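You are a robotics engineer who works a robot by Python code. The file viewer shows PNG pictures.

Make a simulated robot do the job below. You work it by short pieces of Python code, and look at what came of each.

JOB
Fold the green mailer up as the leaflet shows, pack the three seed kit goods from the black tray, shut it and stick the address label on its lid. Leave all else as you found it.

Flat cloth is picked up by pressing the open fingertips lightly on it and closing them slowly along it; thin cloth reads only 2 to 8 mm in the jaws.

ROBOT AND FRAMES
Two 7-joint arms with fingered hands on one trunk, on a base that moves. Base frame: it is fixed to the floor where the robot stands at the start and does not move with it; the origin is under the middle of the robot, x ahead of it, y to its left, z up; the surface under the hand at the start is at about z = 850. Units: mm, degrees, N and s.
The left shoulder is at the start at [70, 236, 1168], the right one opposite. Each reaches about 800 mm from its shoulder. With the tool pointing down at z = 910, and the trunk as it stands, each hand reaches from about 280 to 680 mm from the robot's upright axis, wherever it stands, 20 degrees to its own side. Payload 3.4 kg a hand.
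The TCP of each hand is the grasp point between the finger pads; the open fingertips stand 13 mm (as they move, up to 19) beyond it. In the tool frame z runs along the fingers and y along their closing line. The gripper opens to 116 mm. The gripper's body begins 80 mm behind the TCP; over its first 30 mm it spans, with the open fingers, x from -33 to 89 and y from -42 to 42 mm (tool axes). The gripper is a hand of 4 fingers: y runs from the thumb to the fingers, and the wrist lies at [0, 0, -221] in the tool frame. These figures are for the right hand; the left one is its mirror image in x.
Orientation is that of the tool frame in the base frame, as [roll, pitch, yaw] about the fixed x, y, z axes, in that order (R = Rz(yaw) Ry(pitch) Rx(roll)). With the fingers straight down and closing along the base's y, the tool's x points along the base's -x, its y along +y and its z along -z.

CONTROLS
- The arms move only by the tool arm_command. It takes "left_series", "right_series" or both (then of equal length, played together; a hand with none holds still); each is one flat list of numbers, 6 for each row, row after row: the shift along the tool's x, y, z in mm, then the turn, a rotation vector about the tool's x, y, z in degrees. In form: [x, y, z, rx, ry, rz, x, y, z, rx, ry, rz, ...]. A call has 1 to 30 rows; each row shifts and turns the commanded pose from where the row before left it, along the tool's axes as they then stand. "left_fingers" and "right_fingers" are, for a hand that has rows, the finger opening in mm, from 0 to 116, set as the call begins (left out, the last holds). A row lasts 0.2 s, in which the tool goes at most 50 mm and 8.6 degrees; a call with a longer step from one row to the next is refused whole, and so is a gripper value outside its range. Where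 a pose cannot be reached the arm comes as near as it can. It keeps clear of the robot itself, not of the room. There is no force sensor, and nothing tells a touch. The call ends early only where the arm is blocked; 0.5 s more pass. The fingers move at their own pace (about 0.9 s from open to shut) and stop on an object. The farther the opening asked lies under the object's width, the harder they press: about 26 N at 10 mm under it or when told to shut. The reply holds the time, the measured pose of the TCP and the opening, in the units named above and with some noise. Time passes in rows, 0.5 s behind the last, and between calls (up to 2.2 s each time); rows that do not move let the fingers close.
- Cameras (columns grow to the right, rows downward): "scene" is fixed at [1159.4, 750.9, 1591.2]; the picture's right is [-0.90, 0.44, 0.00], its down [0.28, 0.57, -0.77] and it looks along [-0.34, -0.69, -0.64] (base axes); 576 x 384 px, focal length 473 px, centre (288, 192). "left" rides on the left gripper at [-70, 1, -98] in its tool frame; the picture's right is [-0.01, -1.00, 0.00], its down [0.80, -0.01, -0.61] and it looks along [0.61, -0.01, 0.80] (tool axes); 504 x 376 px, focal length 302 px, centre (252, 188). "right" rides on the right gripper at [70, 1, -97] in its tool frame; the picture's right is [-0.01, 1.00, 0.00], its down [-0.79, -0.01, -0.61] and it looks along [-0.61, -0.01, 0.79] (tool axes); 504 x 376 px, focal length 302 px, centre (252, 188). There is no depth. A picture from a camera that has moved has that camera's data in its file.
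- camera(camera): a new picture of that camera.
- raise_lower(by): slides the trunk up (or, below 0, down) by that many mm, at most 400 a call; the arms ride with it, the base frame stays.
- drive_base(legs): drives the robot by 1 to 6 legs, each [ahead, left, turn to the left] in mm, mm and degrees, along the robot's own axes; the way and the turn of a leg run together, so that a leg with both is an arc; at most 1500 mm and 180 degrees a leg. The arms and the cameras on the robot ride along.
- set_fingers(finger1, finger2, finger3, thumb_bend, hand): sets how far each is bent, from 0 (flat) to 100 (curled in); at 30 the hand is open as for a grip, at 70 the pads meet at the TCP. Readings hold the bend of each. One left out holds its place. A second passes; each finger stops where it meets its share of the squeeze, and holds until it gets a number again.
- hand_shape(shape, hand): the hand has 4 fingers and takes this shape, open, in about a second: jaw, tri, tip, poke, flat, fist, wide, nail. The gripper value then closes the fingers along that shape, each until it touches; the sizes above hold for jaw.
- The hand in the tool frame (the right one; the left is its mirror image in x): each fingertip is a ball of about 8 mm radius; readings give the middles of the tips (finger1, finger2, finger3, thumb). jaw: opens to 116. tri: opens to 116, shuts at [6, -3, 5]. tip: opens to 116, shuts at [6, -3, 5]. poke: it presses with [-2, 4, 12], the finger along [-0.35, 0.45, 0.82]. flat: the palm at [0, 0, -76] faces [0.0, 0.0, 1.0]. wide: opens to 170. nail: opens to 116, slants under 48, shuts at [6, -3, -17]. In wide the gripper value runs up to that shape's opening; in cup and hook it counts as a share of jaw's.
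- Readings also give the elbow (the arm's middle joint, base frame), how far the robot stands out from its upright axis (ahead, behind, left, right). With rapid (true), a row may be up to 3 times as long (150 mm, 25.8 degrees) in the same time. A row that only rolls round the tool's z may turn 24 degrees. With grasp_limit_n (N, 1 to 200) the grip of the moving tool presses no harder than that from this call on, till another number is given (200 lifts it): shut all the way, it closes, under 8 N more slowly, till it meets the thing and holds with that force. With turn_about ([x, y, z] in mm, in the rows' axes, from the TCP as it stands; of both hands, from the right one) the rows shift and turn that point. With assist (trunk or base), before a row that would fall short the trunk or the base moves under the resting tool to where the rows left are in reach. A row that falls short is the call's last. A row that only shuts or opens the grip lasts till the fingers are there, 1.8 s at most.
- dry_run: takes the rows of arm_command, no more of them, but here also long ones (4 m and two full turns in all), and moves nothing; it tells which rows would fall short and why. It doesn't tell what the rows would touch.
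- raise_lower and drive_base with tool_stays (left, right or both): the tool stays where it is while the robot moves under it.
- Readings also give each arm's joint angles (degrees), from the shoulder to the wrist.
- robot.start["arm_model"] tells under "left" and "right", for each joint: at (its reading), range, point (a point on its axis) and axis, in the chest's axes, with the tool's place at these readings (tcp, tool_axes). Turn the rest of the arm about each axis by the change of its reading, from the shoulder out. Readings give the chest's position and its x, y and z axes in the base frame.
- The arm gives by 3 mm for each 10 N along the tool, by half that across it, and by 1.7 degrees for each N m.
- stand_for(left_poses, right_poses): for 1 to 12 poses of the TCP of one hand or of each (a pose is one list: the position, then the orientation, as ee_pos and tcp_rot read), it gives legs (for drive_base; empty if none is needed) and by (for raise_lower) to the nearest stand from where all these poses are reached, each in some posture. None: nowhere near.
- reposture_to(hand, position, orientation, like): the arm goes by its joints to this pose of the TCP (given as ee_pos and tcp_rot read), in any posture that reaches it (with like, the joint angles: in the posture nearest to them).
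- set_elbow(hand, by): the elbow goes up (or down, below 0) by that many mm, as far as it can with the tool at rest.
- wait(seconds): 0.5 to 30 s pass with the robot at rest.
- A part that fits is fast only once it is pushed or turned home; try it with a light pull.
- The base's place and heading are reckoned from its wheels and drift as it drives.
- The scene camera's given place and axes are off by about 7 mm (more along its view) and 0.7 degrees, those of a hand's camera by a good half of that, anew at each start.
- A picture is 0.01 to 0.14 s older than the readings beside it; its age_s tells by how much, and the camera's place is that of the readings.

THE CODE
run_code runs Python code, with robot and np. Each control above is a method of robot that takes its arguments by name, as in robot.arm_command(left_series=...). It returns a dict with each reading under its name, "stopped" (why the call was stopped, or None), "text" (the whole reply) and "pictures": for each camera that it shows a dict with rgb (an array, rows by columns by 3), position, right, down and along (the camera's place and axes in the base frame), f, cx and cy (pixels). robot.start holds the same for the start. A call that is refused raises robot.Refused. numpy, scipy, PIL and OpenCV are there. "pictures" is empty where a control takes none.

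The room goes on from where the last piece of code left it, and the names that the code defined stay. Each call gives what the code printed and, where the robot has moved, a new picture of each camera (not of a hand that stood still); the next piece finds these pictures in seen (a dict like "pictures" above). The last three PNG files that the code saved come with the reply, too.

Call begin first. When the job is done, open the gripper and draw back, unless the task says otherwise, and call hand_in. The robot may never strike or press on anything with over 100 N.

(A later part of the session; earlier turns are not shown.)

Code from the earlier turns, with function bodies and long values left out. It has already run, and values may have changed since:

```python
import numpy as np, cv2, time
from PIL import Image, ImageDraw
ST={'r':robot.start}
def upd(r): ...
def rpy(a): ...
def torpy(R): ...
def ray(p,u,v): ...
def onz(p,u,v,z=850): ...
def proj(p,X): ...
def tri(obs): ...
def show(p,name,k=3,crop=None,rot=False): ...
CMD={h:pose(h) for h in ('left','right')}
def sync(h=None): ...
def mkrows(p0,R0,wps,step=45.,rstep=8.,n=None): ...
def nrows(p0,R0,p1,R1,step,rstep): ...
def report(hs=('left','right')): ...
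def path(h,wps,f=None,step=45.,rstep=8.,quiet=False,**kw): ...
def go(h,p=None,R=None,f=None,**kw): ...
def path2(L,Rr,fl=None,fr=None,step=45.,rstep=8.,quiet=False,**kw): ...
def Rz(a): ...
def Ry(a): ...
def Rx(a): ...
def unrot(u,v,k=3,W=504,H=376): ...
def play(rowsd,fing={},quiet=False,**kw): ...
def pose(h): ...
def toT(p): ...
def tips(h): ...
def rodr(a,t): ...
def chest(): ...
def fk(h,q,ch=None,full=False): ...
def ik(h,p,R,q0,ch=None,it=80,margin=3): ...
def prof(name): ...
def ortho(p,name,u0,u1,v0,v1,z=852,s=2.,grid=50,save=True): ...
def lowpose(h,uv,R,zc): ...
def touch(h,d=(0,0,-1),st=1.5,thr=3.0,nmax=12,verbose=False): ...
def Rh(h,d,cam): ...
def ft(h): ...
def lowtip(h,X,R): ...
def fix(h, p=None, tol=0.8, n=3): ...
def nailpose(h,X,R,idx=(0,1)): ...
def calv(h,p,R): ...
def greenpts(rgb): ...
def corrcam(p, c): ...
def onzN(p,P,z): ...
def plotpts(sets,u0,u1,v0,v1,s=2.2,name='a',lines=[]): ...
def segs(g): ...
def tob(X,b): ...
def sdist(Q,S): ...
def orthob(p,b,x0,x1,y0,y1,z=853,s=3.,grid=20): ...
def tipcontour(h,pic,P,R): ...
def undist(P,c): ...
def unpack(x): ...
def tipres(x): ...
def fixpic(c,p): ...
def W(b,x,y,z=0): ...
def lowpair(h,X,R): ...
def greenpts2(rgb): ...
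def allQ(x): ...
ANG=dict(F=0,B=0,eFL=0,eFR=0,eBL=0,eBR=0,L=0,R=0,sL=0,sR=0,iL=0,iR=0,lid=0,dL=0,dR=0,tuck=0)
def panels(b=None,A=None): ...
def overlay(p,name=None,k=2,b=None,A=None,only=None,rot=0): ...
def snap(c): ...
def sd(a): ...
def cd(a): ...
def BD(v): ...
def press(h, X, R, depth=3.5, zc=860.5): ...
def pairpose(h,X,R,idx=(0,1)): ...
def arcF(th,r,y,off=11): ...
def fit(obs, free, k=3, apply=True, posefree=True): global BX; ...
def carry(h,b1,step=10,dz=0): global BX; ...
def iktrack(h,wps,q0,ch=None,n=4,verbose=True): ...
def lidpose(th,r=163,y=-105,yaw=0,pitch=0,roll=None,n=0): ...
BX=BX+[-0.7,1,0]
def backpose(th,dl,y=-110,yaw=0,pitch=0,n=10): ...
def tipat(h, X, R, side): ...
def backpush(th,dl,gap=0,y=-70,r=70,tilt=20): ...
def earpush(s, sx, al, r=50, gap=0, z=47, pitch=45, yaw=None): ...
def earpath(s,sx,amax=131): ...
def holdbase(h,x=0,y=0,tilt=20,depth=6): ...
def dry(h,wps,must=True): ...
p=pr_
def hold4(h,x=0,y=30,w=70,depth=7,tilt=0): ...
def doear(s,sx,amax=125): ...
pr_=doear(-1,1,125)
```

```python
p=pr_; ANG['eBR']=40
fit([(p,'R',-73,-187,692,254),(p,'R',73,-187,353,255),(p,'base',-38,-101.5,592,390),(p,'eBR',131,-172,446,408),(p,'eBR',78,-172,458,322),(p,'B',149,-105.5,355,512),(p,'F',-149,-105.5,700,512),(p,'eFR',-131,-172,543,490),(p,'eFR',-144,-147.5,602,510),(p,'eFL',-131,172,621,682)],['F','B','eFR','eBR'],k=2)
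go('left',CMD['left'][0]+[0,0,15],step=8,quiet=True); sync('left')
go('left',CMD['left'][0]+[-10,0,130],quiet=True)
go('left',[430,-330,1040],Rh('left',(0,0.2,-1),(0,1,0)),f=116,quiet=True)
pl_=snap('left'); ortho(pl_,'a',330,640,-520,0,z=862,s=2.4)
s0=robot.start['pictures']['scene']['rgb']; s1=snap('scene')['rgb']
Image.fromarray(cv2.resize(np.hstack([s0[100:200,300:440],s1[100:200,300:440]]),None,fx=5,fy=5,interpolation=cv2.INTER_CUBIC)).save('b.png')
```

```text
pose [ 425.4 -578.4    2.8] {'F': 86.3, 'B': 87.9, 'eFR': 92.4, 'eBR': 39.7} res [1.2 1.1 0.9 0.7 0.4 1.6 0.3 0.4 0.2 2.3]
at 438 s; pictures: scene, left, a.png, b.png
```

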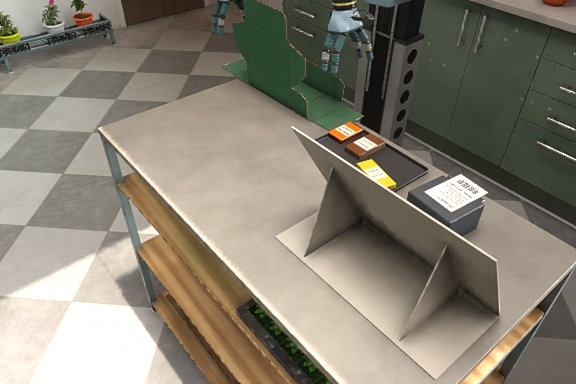

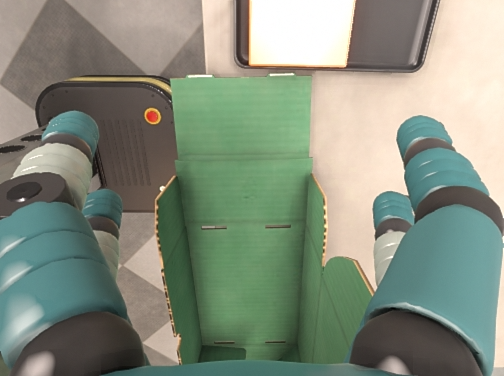

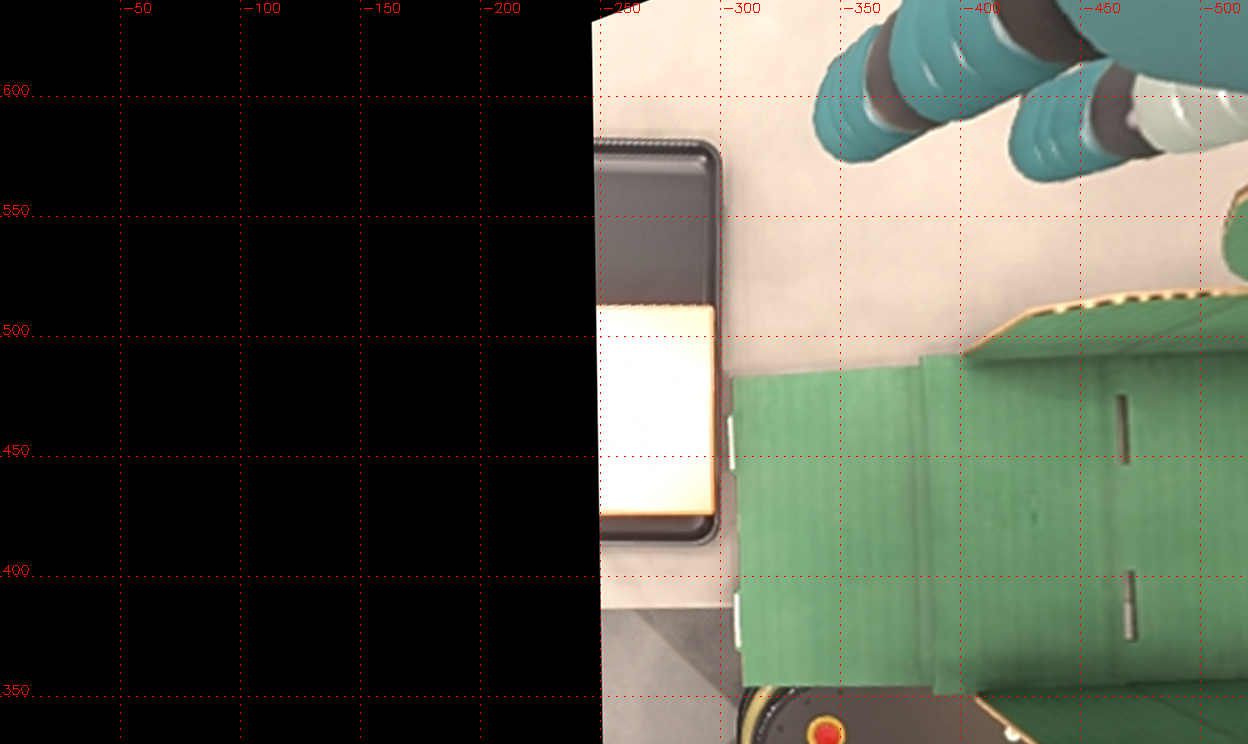

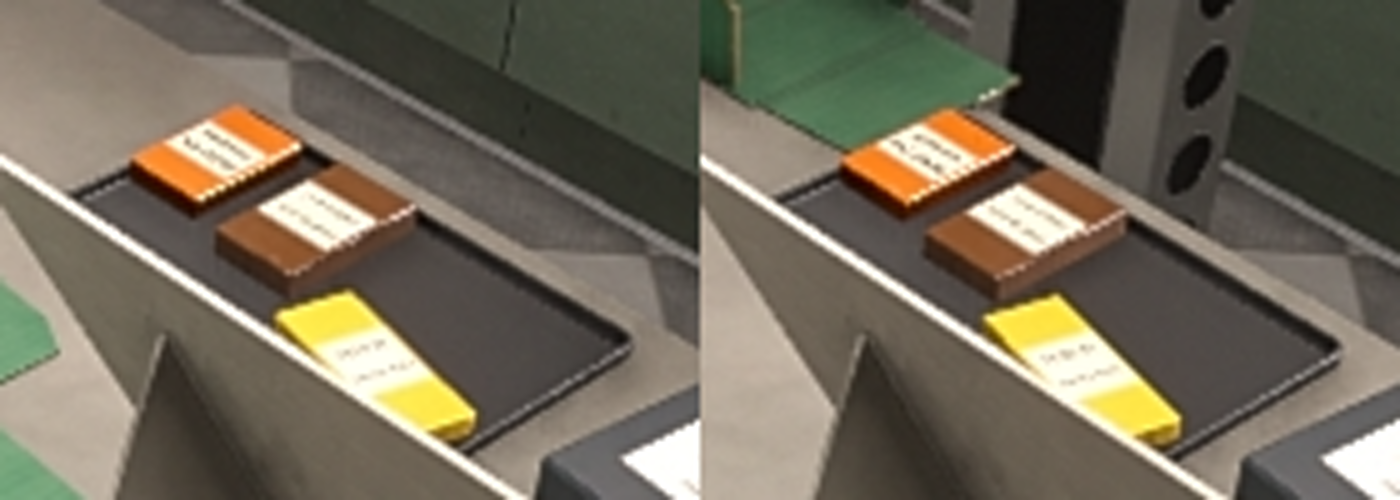

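```python
def grabfront(h,y,z=50):
    s=1 if h=='left' else -1; a=ANG['F']-90
    R=Rh(h,BD((-sd(a),0,-cd(a))),BD((0,s,0))); pg=W(BX,-72.5+z*sd(a),y,z+2)
    go(h,pg+[0,0,75],R,f=40,quiet=True); upd(robot.wait(seconds=0.6))
    go(h,pg,step=15,quiet=True); go(h,f=0,grasp_limit_n=12); 
def letgo(h,up=75):
    go(h,f=40,quiet=True); go(h,CMD[h][0]+[0,0,up],quiet=True,grasp_limit_n=200)
grabfront('left',10)
carry('left',[440,-618,0.5])
letgo('left')
hold4('left',-5,30,w=90,depth=9)
pr_=snap('right'); overlay(pr_,'a')
```

```text
left: p=[ 348.8 -573.5  901.4] err=[-0.5 -1.4 -0.6] rerr=[-0.   0.1 -0.1] w=4.5 q=[ 100.7   20.9 -118.3  118.7  -96.9   64.3  100.1]
 left: p=[ 361.5 -608.8  902.1] err=[-2.7 -0.1  0.1] rerr=[ 0.  -0.1  0.2] w=4.4 q=[  98.8   14.3 -115.6  111.   -94.4   65.4   97. ]
hold left err [-0.7 -1.4  7.2] tips z [858.6 858.8 859.6 858.8]
at 455 s; pictures: scene, left, a.png
```

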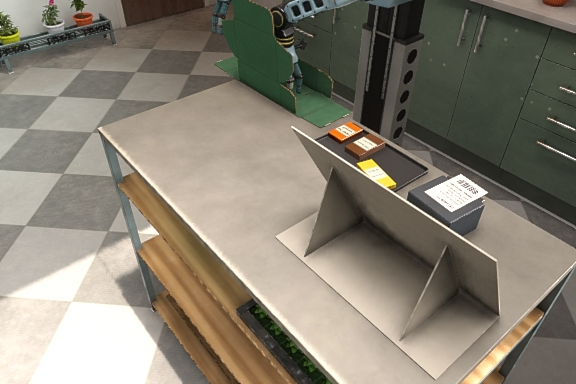

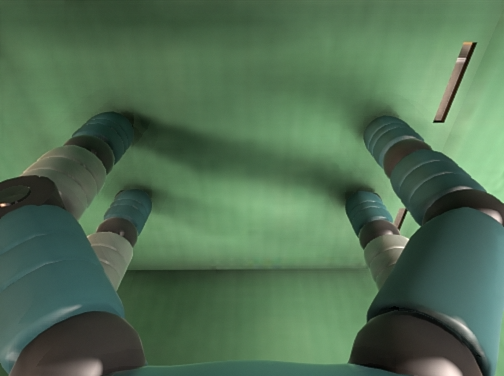

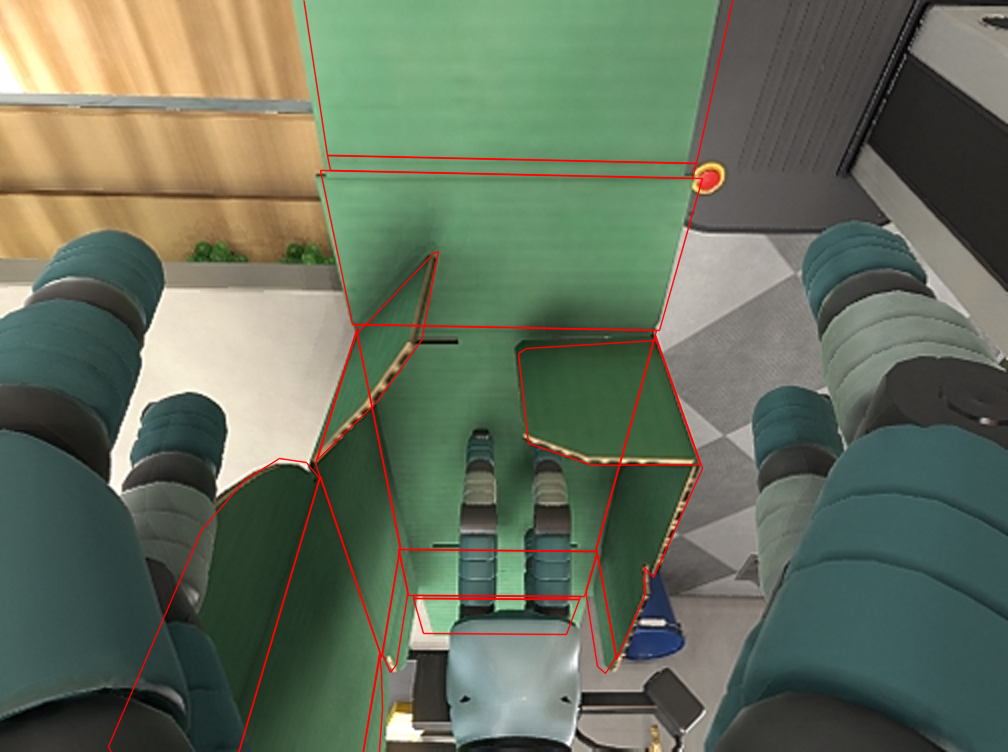

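```python
p=pr_
fit([(p,'R',-73,-187,697,176),(p,'R',73,-187,317,175),(p,'eBR',131,-172,413,341),(p,'eBR',78,-172,433,253),(p,'B',149,-105.5,317,461),(p,'F',-149,-105.5,695,464),(p,'eFR',-131,-172,524,438),(p,'eFR',-144,-147.5,587,461),(p,'eFL',-131,172,613,667)],['F','B','eFR','eBR'],k=2)
Y=lambda a: np.interp(a,[35,75,125],[20,5,-18])
fw=[earpush(-1,1,35,r=46,gap=15,yaw=Y(35))]+[earpush(-1,1,a,r=46,yaw=Y(a)) for a in (40,55,70,85)]
pre=[(fw[0][0]+BD([5,-60,25]),fw[0][1])]
dry('right',pre+fw)
path('right',pre+fw[:1],f=0,step=30,quiet=True); im0=overlay(snap('right'),k=1.5)
path('right',fw[1:],step=10,rstep=6)
im1=overlay(snap('right'),A=dict(eBR=85),k=1.5)
Image.fromarray(np.hstack([im0,im1])).save('b.png')
```

```text
pose [ 435.5 -618.3    2.5] {'F': 89.0, 'B': 87.2, 'eFR': 93.4, 'eBR': 38.6} res [2.3 0.7 0.1 0.2 3.3 1.  0.1 0.2 2.3]
 right: p=[ 467.5 -755.4  887.5] err=[-0.6 -1.9  0.8] rerr=[-0.2 -0.2 -0.3] w=5.0 q=[ 55.7  56.5 -75.5  92.2 -64.9  56.9  14.6]
at 460 s; pictures: scene, right, b.png
```

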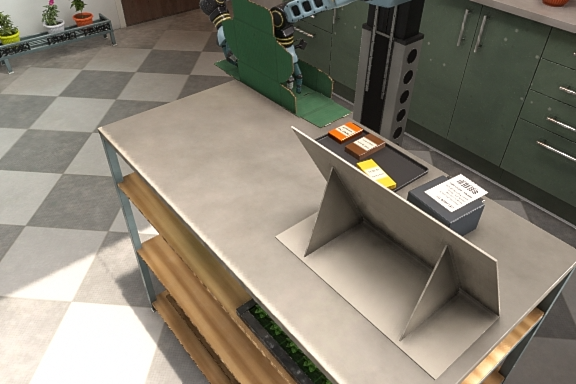

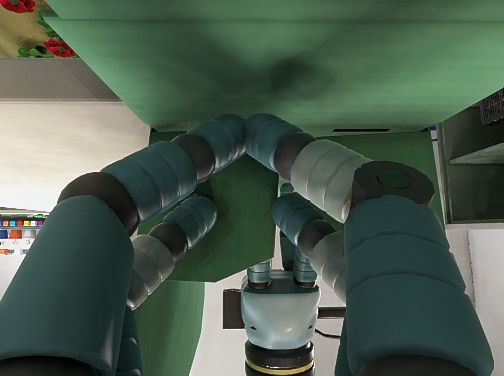

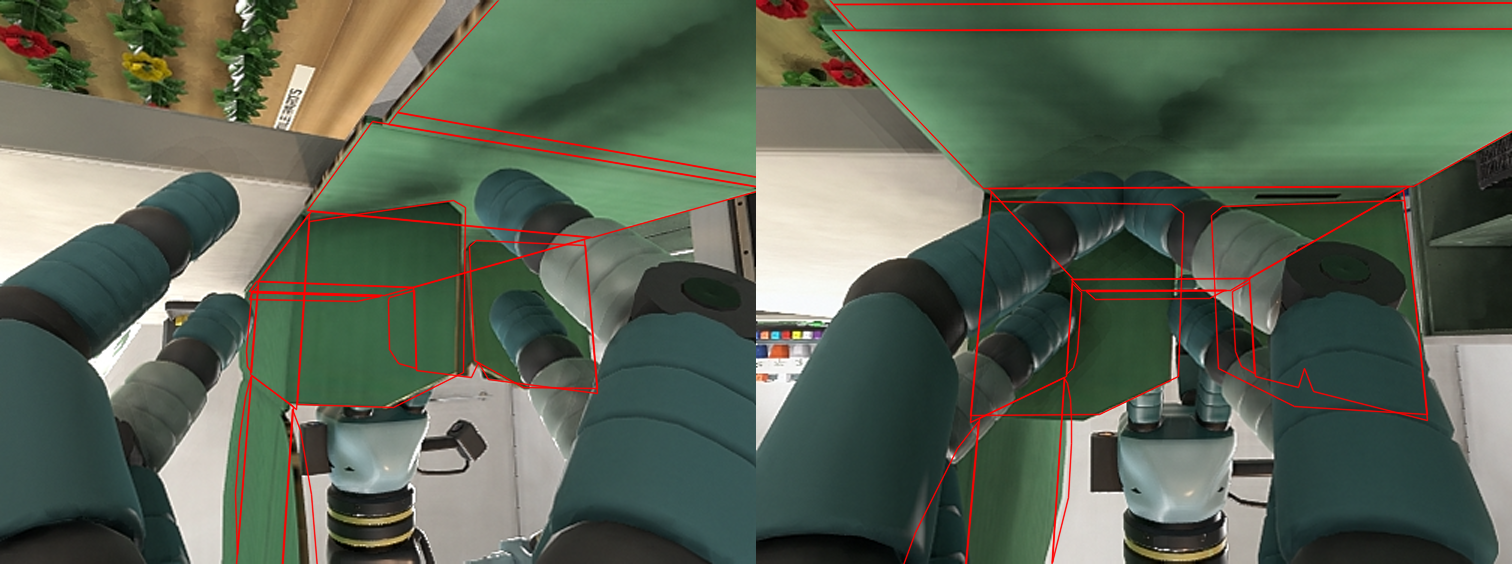

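```python
def setw(h,w,lim=200):
    for i in range(4):
        go(h,f=w,quiet=True,grasp_limit_n=lim)
        if abs(ST['r'][h+'_gripper_width']-w)<2.0: break
        upd(robot.wait(seconds=0.7))
        if abs(ST['r'][h+'_gripper_width']-w)<2.0: break
    else: print('width',h,ST['r'][h+'_gripper_width'])
path('right',[CMD['right'][0]+BD([8,-60,5])],f=20,step=12,quiet=True)
go('right',*pre[0],quiet=True); setw('right',0); print(ft('right'))
path('right',fw[:1],step=30,quiet=True); im0=overlay(snap('right'),k=1.5)
path('right',fw[1:],step=10,rstep=6)
im1=overlay(snap('right'),A=dict(eBR=85),k=1.5)
Image.fromarray(np.hstack([im0,im1])).save('b.png')
```

```text
[[ 19.4   5.8   5.2]
 [-19.4   3.9   5.1]
 [-19.3  -6.6   4.2]
 [ 18.6  -4.    3.8]]
 right: p=[ 465.1 -755.2  888.2] err=[-3.  -1.7  1.5] rerr=[-0.2 -0.1  0.2] w=0.1 q=[ 56.   56.6 -76.1  92.3 -64.5  56.8  14.2]
at 468 s; pictures: scene, right, b.png
```

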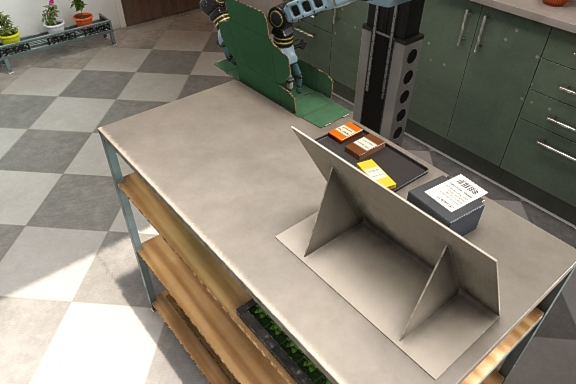

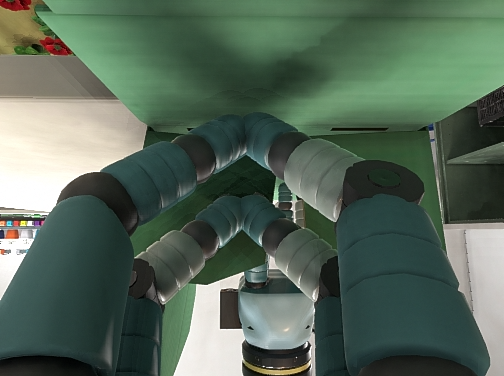

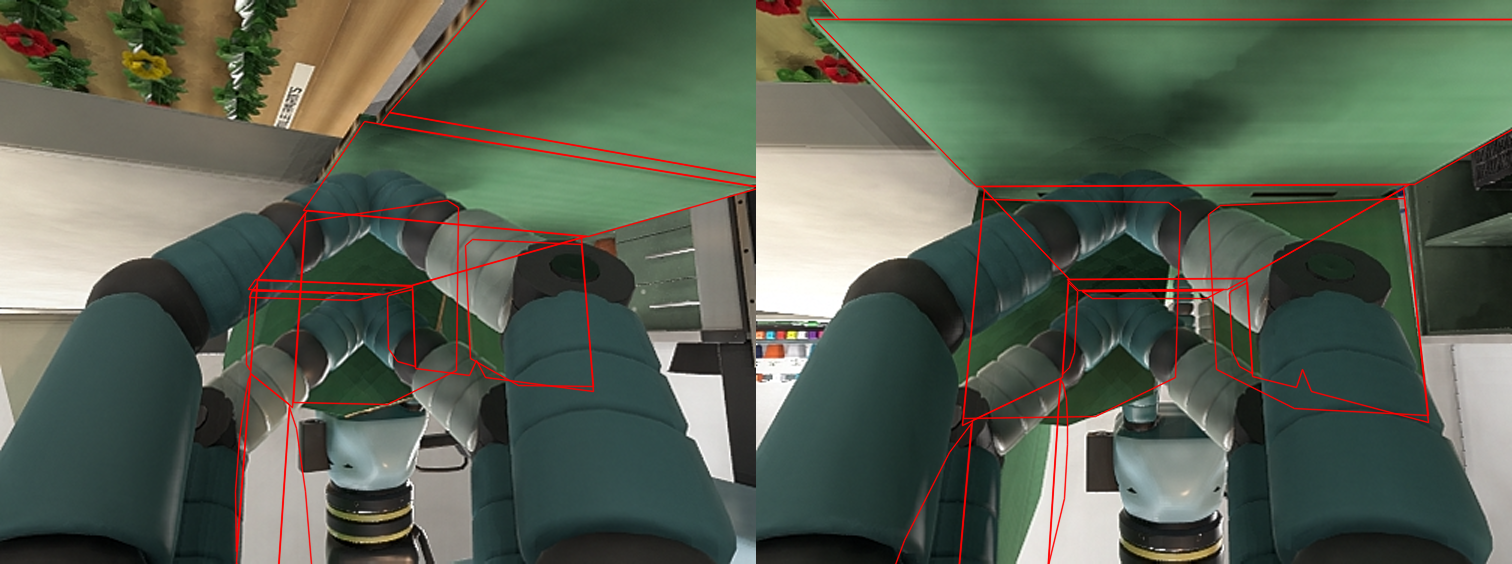

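```python
path('right',[earpush(-1,1,a,r=46,yaw=Y(a)) for a in (100,113,125)],step=10,rstep=6)
im1=overlay(snap('right'),A=dict(eBR=125),k=1.5)
path('right',[earpush(-1,1,a,r=46,yaw=Y(a)) for a in (108,90,70)],step=15,quiet=True)
def lookside(s):
    h='left' if s>0 else 'right'
    go(h,W(BX,0,s*225,135),Rh(h,BD((0,-s*0.15,-1)),BD((0,s,0))),quiet=True); setw(h,116); return snap(h)
ANG['eBR']=87; pr_=lookside(-1); overlay(pr_,'a',k=2); Image.fromarray(im1).save('b.png')
```

```text
right: p=[ 460.6 -722.6  888.3] err=[-2.1 -1.9  1.6] rerr=[-0.1  0.2  0. ] w=0.1 q=[ 55.9  60.9 -81.1 107.2 -81.5  37.3  45.5]
at 475 s; pictures: scene, right, a.png, b.png
```

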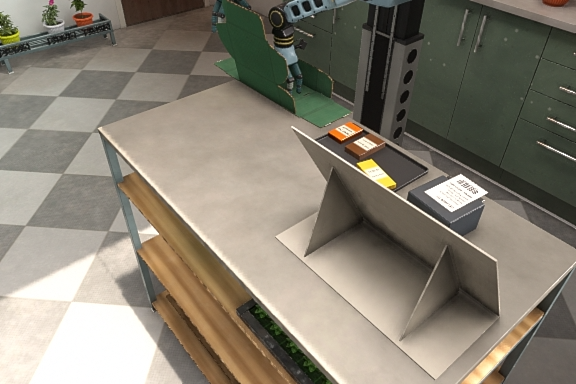

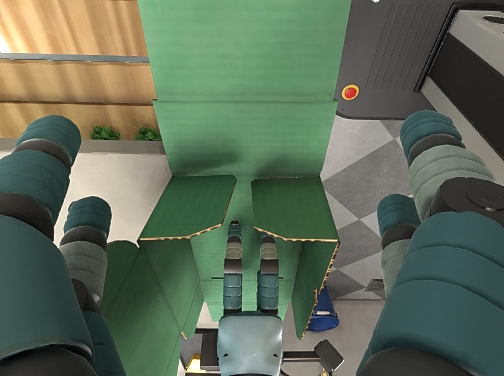

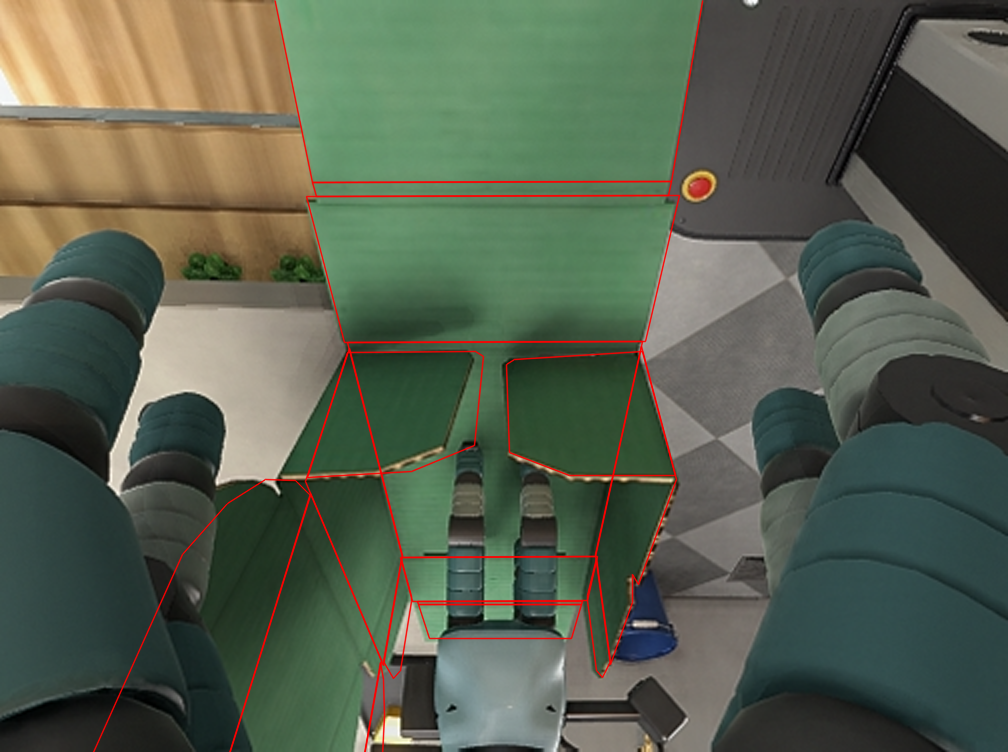

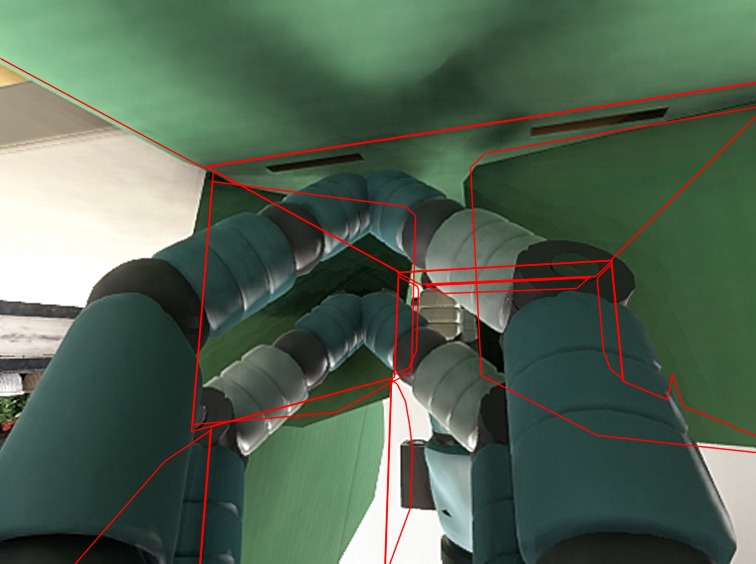

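```python
p=pr_
fit([(p,'R',-73,-187,677,202),(p,'R',73,-187,307,200),(p,'eBR',131,-172,444,449),(p,'eBR',78,-172,472,360),(p,'B',149,-105.5,280,477),(p,'F',-149,-105.5,675,482),(p,'eFR',-131,-172,509,455),(p,'eFR',-144,-147.5,570,478),(p,'eFL',-131,172,602,675),(p,'eBL',131,172,368,670)],['F','B','eFR','eBR'],k=2)
setw('right',0)
wps=[backpush(76,0,22,y=-210),backpush(76,0,18),backpush(85,0),backpush(93,3)]
wps=[(wps[0][0]+[-60,-50,20],Rh('right',(-0.2,0.7,-0.7),(0.6,-0.6,-0.3)))]+wps
dry('right',wps,must=False)
```

```text
pose [ 438.8 -616.4    1.5] {'F': 87.1, 'B': 79.0, 'eFR': 90.8, 'eBR': 79.1} res [0.2 1.1 1.1 0.9 2.5 1.5 0.5 1.  6.4 6.5]
right hand would fall short: row 2, 3, 4, 5 (row 2: the arm is stretched; short by 53.0 mm and 45.0 degrees; another posture of the arm reaches the last pose; with assist the robot looks for a place from which the rows are in reach)
at 480 s; pictures: scene, right
```

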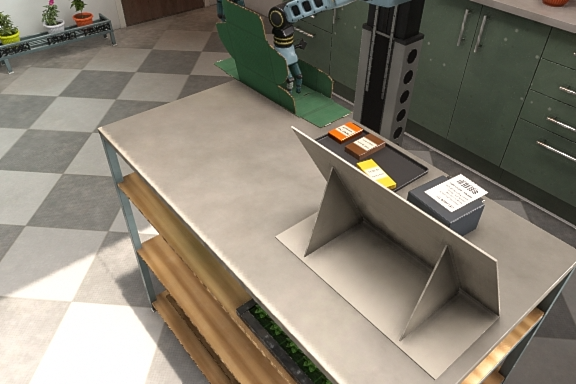

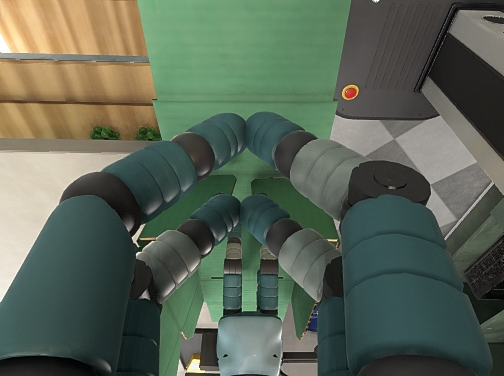

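```python
def unhold(h,s):
    go(h,CMD[h][0]+[0,0,18],step=8,quiet=True); sync(h)
    go(h,CMD[h][0]+[-10,0,115],quiet=True)
unhold('left',1)
ANG['B']=79
pl_=lookside(1)
hold4('right',-5,-22,w=80,depth=9)
def doear(s,sx,amax=126,y0=22,a0=0):
    h='left' if s>0 else 'right'; o='right' if s>0 else 'left'; key='e'+('F' if sx<0 else 'B')+('L' if s>0 else 'R')
    Y=lambda a: np.interp(a,[0,60,130],[y0,8,-20])
    dx=BD([sx*45*cd(ANG['F' if sx<0 else 'B']),0,0])
    def E(a,**k):
        p,R=earpush(s,sx,a,r=47,yaw=Y(a),**k); return p+dx*max(0,1-a/60),R
    fw=[E(0,gap=22)]+[E(a) for a in (0,15,30,45,60,75,90,105,116,amax)]
    bk=[E(a) for a in (110,90,70)]
    pre=[(fw[0][0]+BD([0,s*50,25]),fw[0][1])]
    dry(h,pre+fw); setw(h,0)
    path(h,pre+fw[:1],step=30,quiet=True); im0=overlay(snap(h),k=1.5)
    path(h,fw[1:],step=11,rstep=6)
    im1=overlay(snap(h),A={key:amax},k=1.5)
    path(h,bk,step=15,quiet=True)
    ANG[key]=87; p=lookside(s); overlay(p,'a',k=2); Image.fromarray(np.hstack([im0,im1])).save('b.png'); return p
overlay(snap('left'),'a')
```

```text
hold right err [-1.  -1.6  7.5] tips z [861.5 862.4 861.6 860.9]
at 494 s; pictures: scene, right, left, a.png
```

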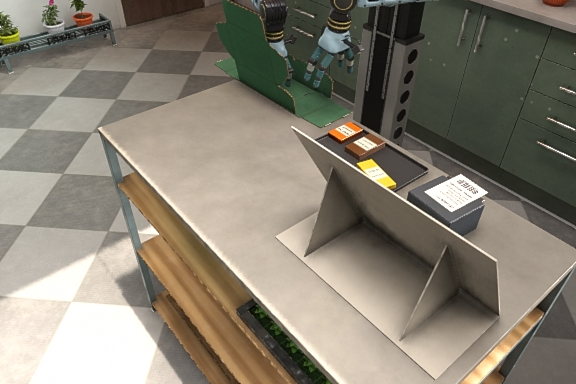

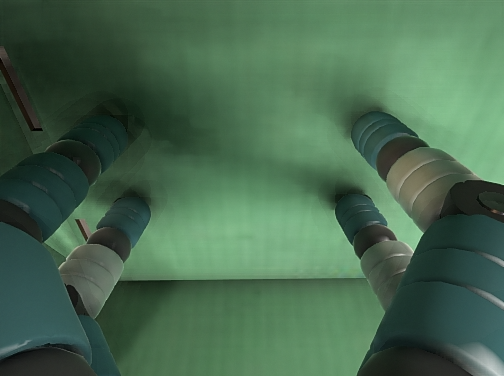

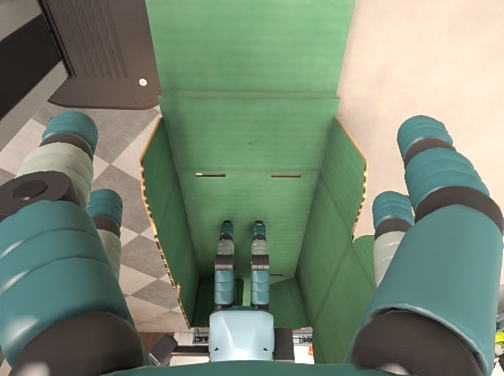

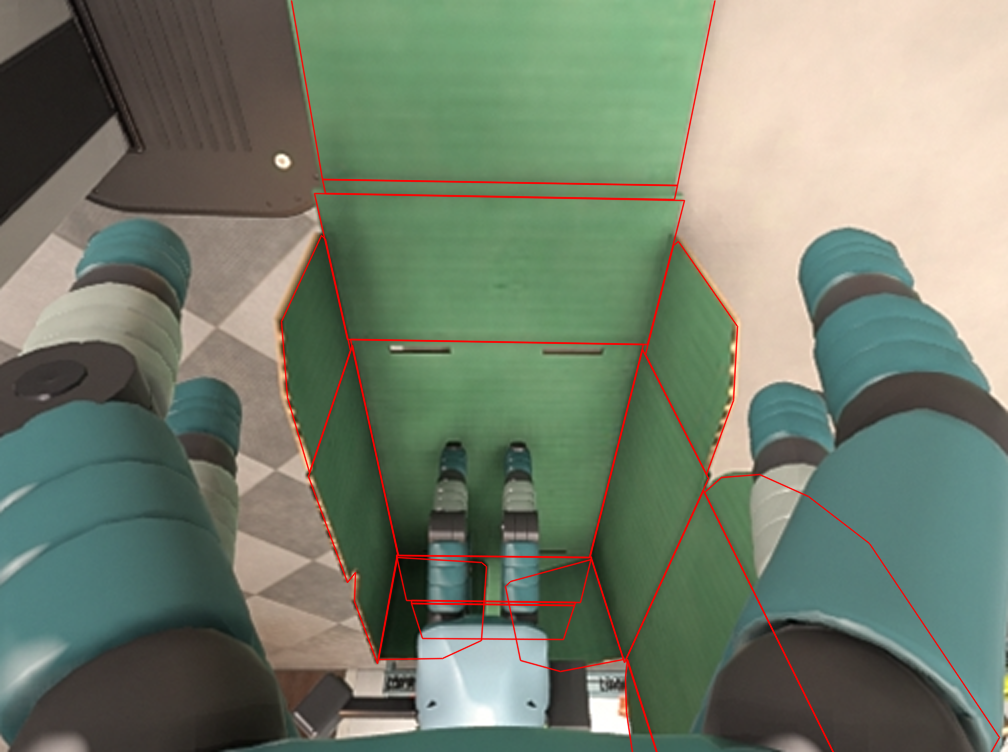

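```python
pl_=doear(1,-1,126,y0=22)
```

```text
left: p=[ 412.6 -514.9  886.7] err=[-1.5 -0.1 -0. ] rerr=[-0.3 -0.   0.3] w=0.3 q=[  79.2   50.8 -107.7   96.5  -49.2   50.2    2.9]
at 511 s; pictures: scene, a.png, b.png
```

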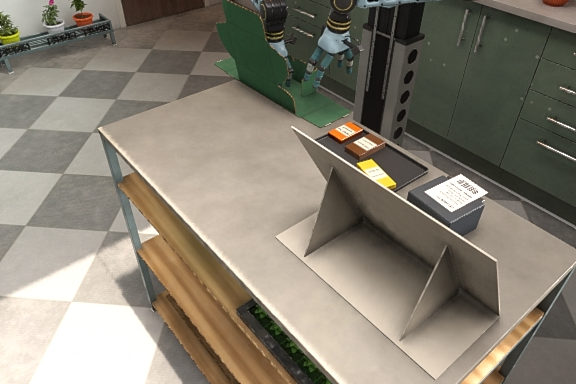

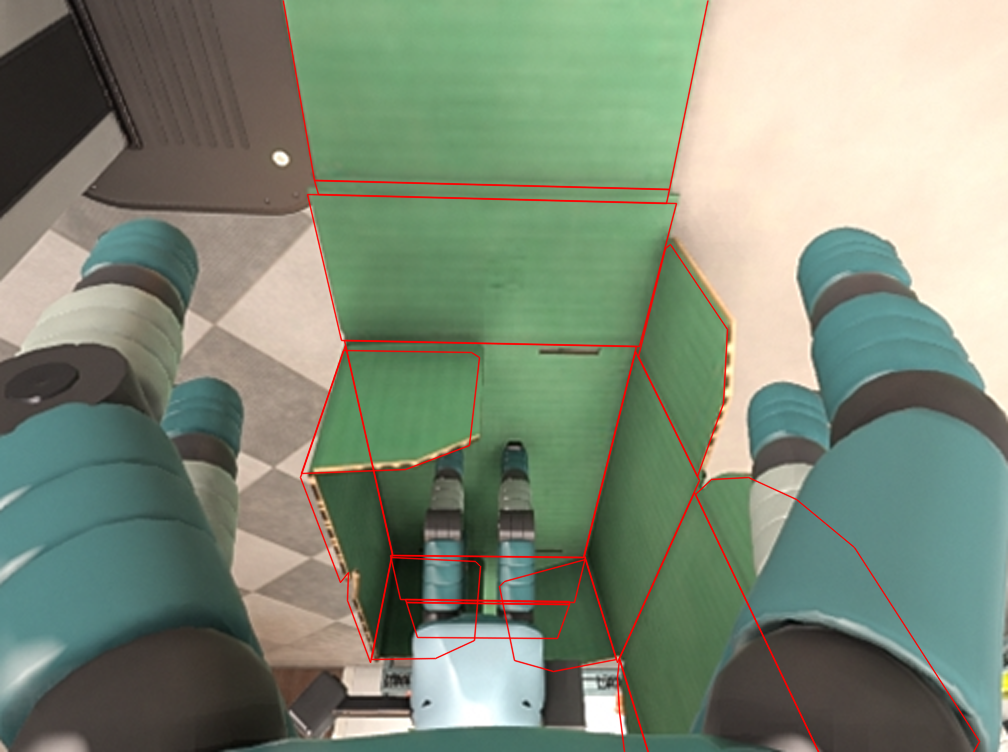

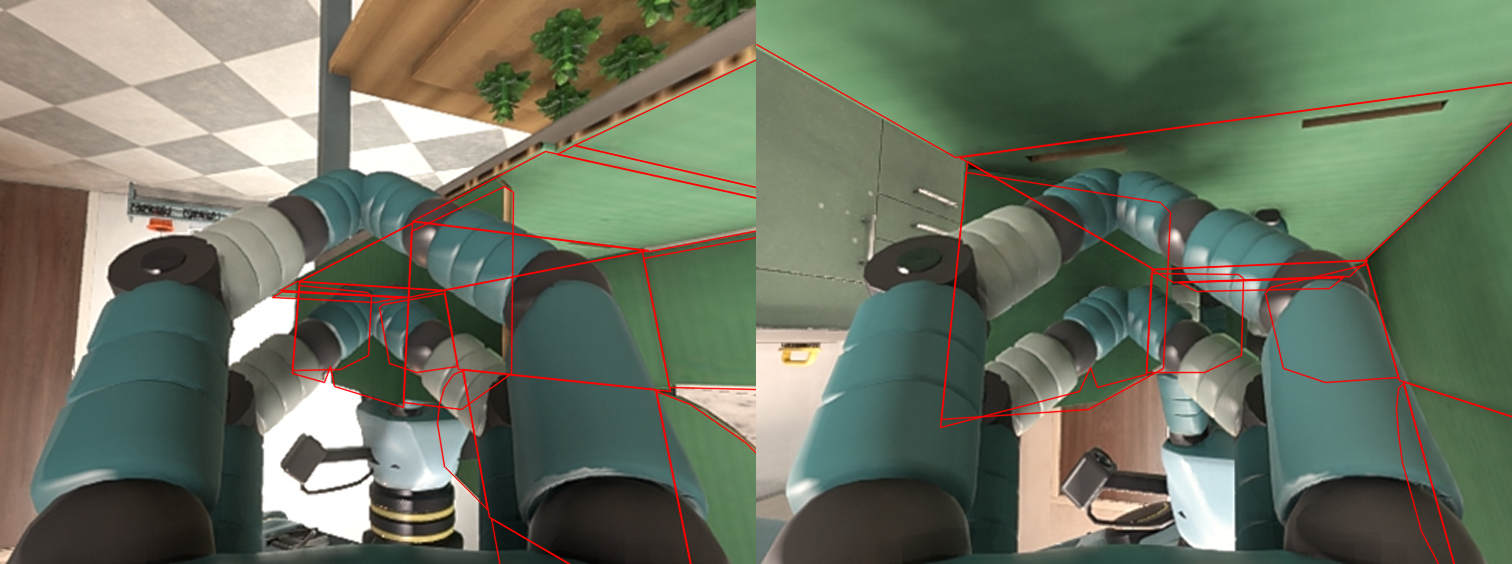

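```python
go('right',CMD['right'][0]+[0,0,20],step=8,quiet=True)
r=upd(robot.raise_lower(by=-85,tool_stays='both')); print(r['stopped'],chest()[0]); sync()
t=np.sort(tips('right')[:,2])[:2].mean(); go('right',CMD['right'][0]+[0,0,862.3-9-t],step=4)
ANG['F']=89
pl_=doear(1,1,128,y0=20)
```

```text
None [   3.1 -611.9 1136.5]
 right: p=[ 432.  -638.   865.7] err=[-0.9  0.6  7. ] rerr=[ 0.2 -0.3  0. ] w=79.2 q=[  78.9   22.9  -86.5   99.  -100.5   90.6  164.4]
 left: p=[ 456.6 -516.5  888.5] err=[-2.  -1.2  1.8] rerr=[-0.   0.1 -0.1] w=0.0 q=[  97.    61.3 -115.7  118.2  -77.7   28.2   64.4]
at 531 s; pictures: scene, a.png, b.png
```

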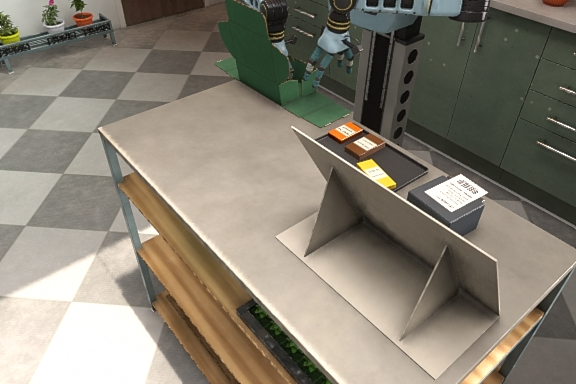

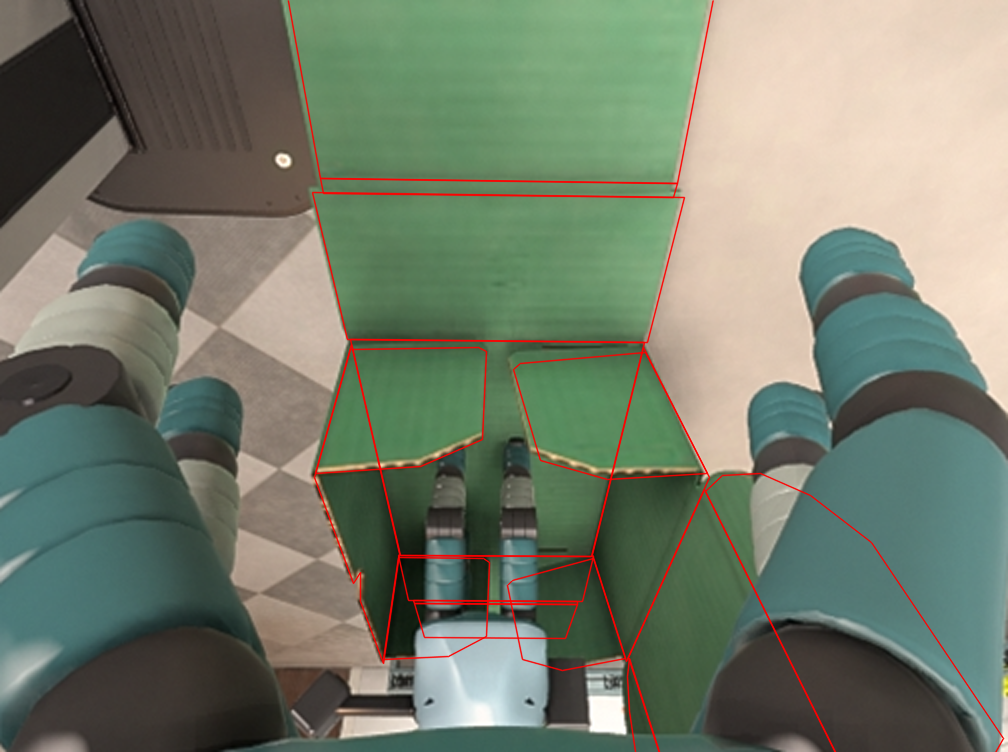

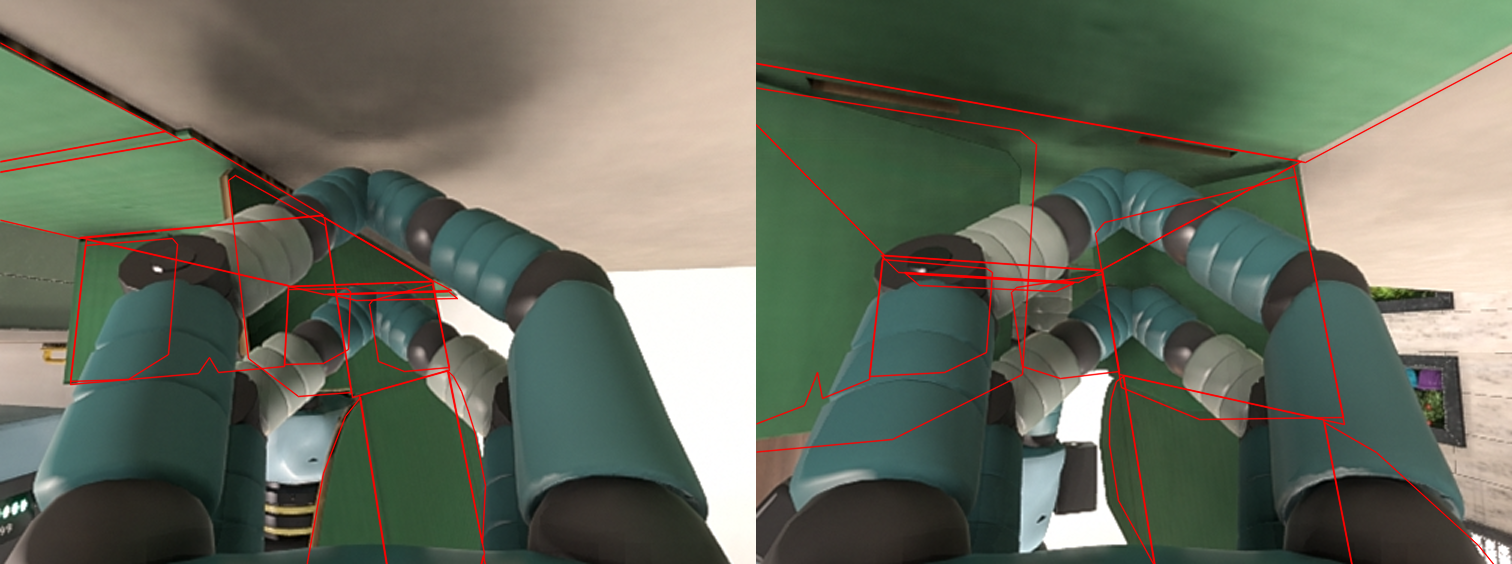

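```python
def wallpush(h,th,gap=0,r=55,yy=85,pitch=35,yaw=8):
    s=1 if h=='left' else -1
    X=W(BX,71.5+r*cd(th)+(11+gap)*sd(th),s*yy,2+r*sd(th)-(11+gap)*cd(th))
    w=BD((sd(yaw),s*cd(yaw),0)); R=Rh(h,-w*cd(pitch)+np.array([0,0,-sd(pitch)]),BD((1,0,0)))
    return tipat(h,X,R,1 if h=='left' else -1),R
setw('left',0)
wps=[wallpush('left',75,gap=12,yy=215,r=75),wallpush('left',75,gap=10),wallpush('left',82),wallpush('left',93)]
wps=[(W(BX,60,235,110),Rh('left',BD((0,-0.5,-1)),BD((1,0.7,0))))]+wps
if dry('left',wps,must=False):
    path('left',wps[:3],step=25,quiet=True); path('left',wps[3:],step=5); upd(robot.wait(seconds=2))
    overlay(snap('left'),'b',A=dict(B=92),k=1.5)
    path('left',wps[2::-1],step=25,quiet=True)
    pl_=lookside(1); overlay(pl_,'a',A=dict(B=88))
```

```text
left: p=[ 533.7 -527.4  906.5] err=[-1.7 -0.5 -2.3] rerr=[-0.2 -0.1 -0.1] w=0.2 q=[ 79.   41.8 -91.9  73.5 -39.1  62.7 -80.3]
at 553 s; pictures: scene, b.png, a.png
```

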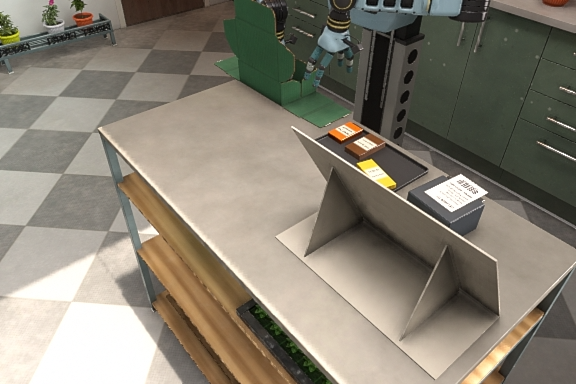

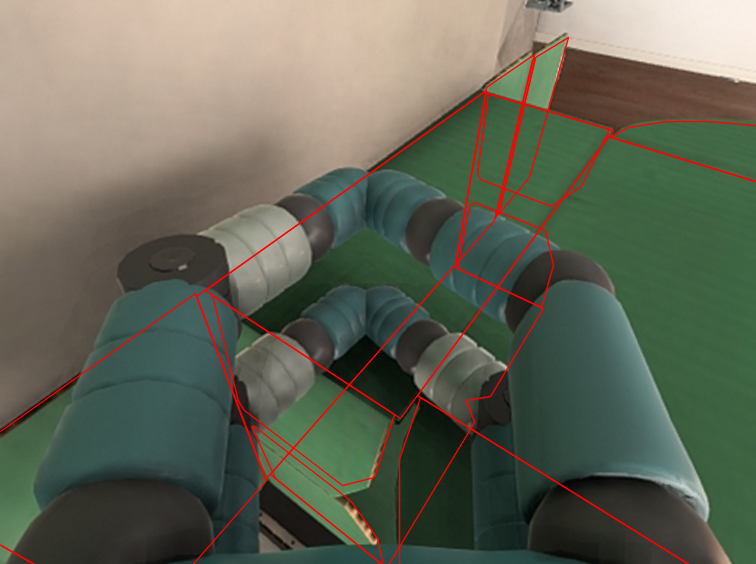

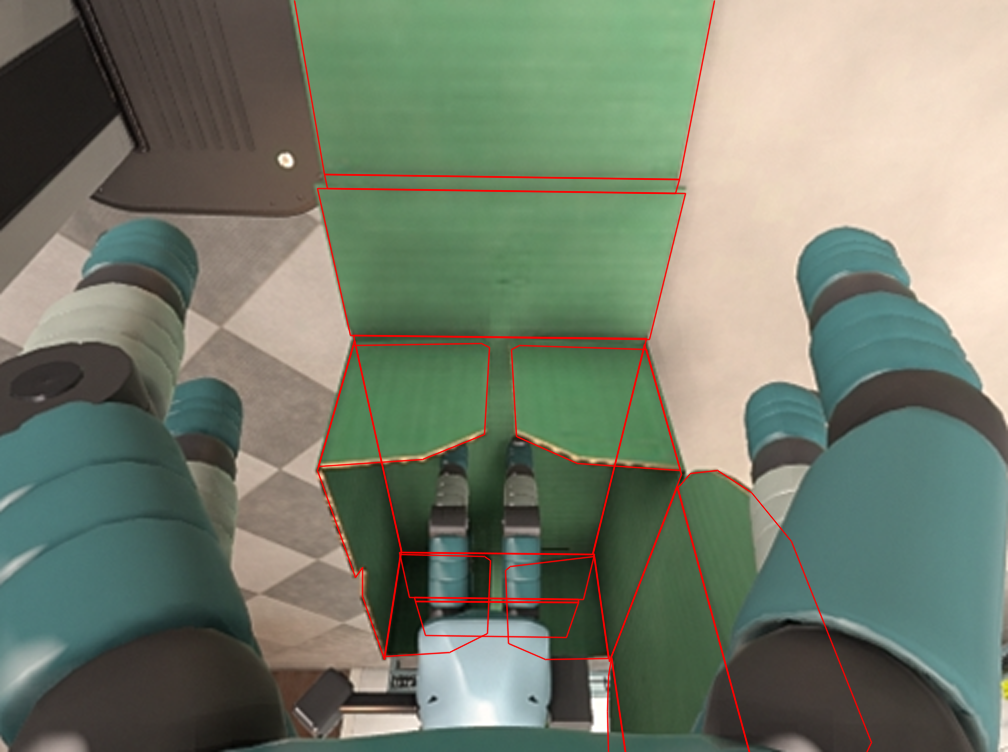

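```python
ANG.update(B=88,F=89,eFL=87,eBL=87)
unhold('right',-1)
go('right',W(BX,-70,-55,135),Rh('right',BD((0,0,-1)),BD((0,-1,0))),quiet=True); setw('right',40)
def grabfront(h,y,z=48,lim=26):
    s=1 if h=='left' else -1; a=ANG['F']-90
    R=Rh(h,BD((-sd(a),0,-cd(a))),BD((0,s,0))); pg=W(BX,-72.8+z*sd(a),y,z+2)
    go(h,pg+[0,0,75],R,quiet=True); setw(h,30)
    go(h,pg,step=15,quiet=True); e=pose(h)[0]-pg
    if np.linalg.norm(e)>1.2: go(h,pg-e,quiet=True)
    go(h,f=0,grasp_limit_n=lim,quiet=True); upd(robot.wait(seconds=0.5)); print('grab',pose(h)[0]-pg,ST['r'][h+'_gripper_width'])
grabfront('right',-55)
def sidept(th,be,r,off=11):
    ph=th+be
    y=109+78*cd(th)+6*cd(th+be/2)+r*cd(ph)+off*sd(ph); z=3+78*sd(th)+6*sd(th+be/2)+r*sd(ph)-off*cd(ph)
    return y,z
def hookR(h,tilt=48):
    s=1 if h=='left' else -1
    return Rh(h,BD((0,-s*sd(tilt),-cd(tilt))),BD((-1,0,0)))
go('left',W(BX,-60,250,120),hookR('left',25),quiet=True)
upd(robot.hand_shape(shape='nail',hand='left')); setw('left',46); print(ft('left'))
Rk=hookR('left'); t=ft('left')@Rk.T; low=tuple(np.argsort(t[:,2])[:2]); print(low,t)
def hk(h,x,y,z):
    s=1 if h=='left' else -1; R=hookR(h); t=ft(h)@R.T; i=np.argsort(t[:,2])[:2]
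    return W(BX,x,s*y,z)-t[i].mean(0),R
xe=(374-BX[0]+255*sd(BX[2]))-19; print(xe)
wpsA=[hk('left',xe,292,60),hk('left',xe,292,-13),hk('left',xe,255,-13)]+[hk('left',x_,*sidept(t_,b_,62)) for x_,t_,b_ in [(xe,5,2),(xe,13,10),(xe+15,20,16),(-25,30,25),(-25,45,38),(-25,60,40),(-25,75,42),(-25,90,45)]]
dry('left',wpsA,must=False); iktrack('left',wpsA,ST['r']['left_joint angles'])
```

```text
grab [-1.1 -0.  -1.2] 0.0
[[-19.   27.4 -14.2]
 [ 18.6  28.5 -14.2]
 [ 18.5 -28.1 -14. ]
 [-19.4 -27.9 -14.1]]
(np.int64(2), np.int64(3)) [[-18.8  -8.3  29.9]
 [ 18.8  -8.   30.7]
 [ 17.7  29.7 -11.5]
 [-20.2  28.6 -11.3]]
-77.03277267391304
[ 355.3 -355.7  921.4] [ 106.   96. -119.  119.  -49.   65.   99.] 0.0 elbow [  65.6  -99.9 1126.3]
[ 355.3 -355.7  848.4] [ 100.   90. -127.  113.  -47.   55.   87.] 0.0 elbow [  90.9 -100.9 1127.5]
[ 356.2 -392.6  848.4] [  99.   86. -127.  117.  -48.   48.   92.] 0.001 elbow [ 108.  -102.8 1130. ]
[ 356.2 -392.1  868.5] [ 102.   88. -126.  119.  -50.   51.   96.] 0.0 elbow [  98.7 -101.6 1130.3]
[ 356.3 -395.6  897.9] [ 105.   91. -123.  122.  -51.   55.  101.] 0.001 elbow [  89.8 -100.7 1130.8]
[ 371.5 -403.   921.4] [ 107.   88. -121.  121.  -49.   57.  105.] 0.0 elbow [ 103.  -101.9 1136.6]
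[ 409.  -420.7  951.9] [ 109.   79. -118.  115.  -45.   57.  108.] 0.002 elbow [ 142.2 -110.2 1152.6]
[ 410.1 -461.   985.2] [ 112.   74. -116.  118.  -45.   54.  117.] 0.001 elbow [ 161.1 -117.3 1166. ]
[ 411.1 -497.1 1000.8] [ 113.   69. -115.  119.  -45.   51.  123.] 0.001 elbow [ 182.8 -127.8 1178.5]
[ 412.1 -536.  1006. ] [ 114.   62. -114.  120.  -46.   46.  129.] 0.001 elbow [ 208.3 -143.8 1190.7]
[ 413.1 -575.6  999.6] [ 113.   55. -114.  119.  -48.   40.  133.] 0.001 elbow [ 235.8 -165.5 1200.1]
at 572 s; pictures: scene, right, left
```

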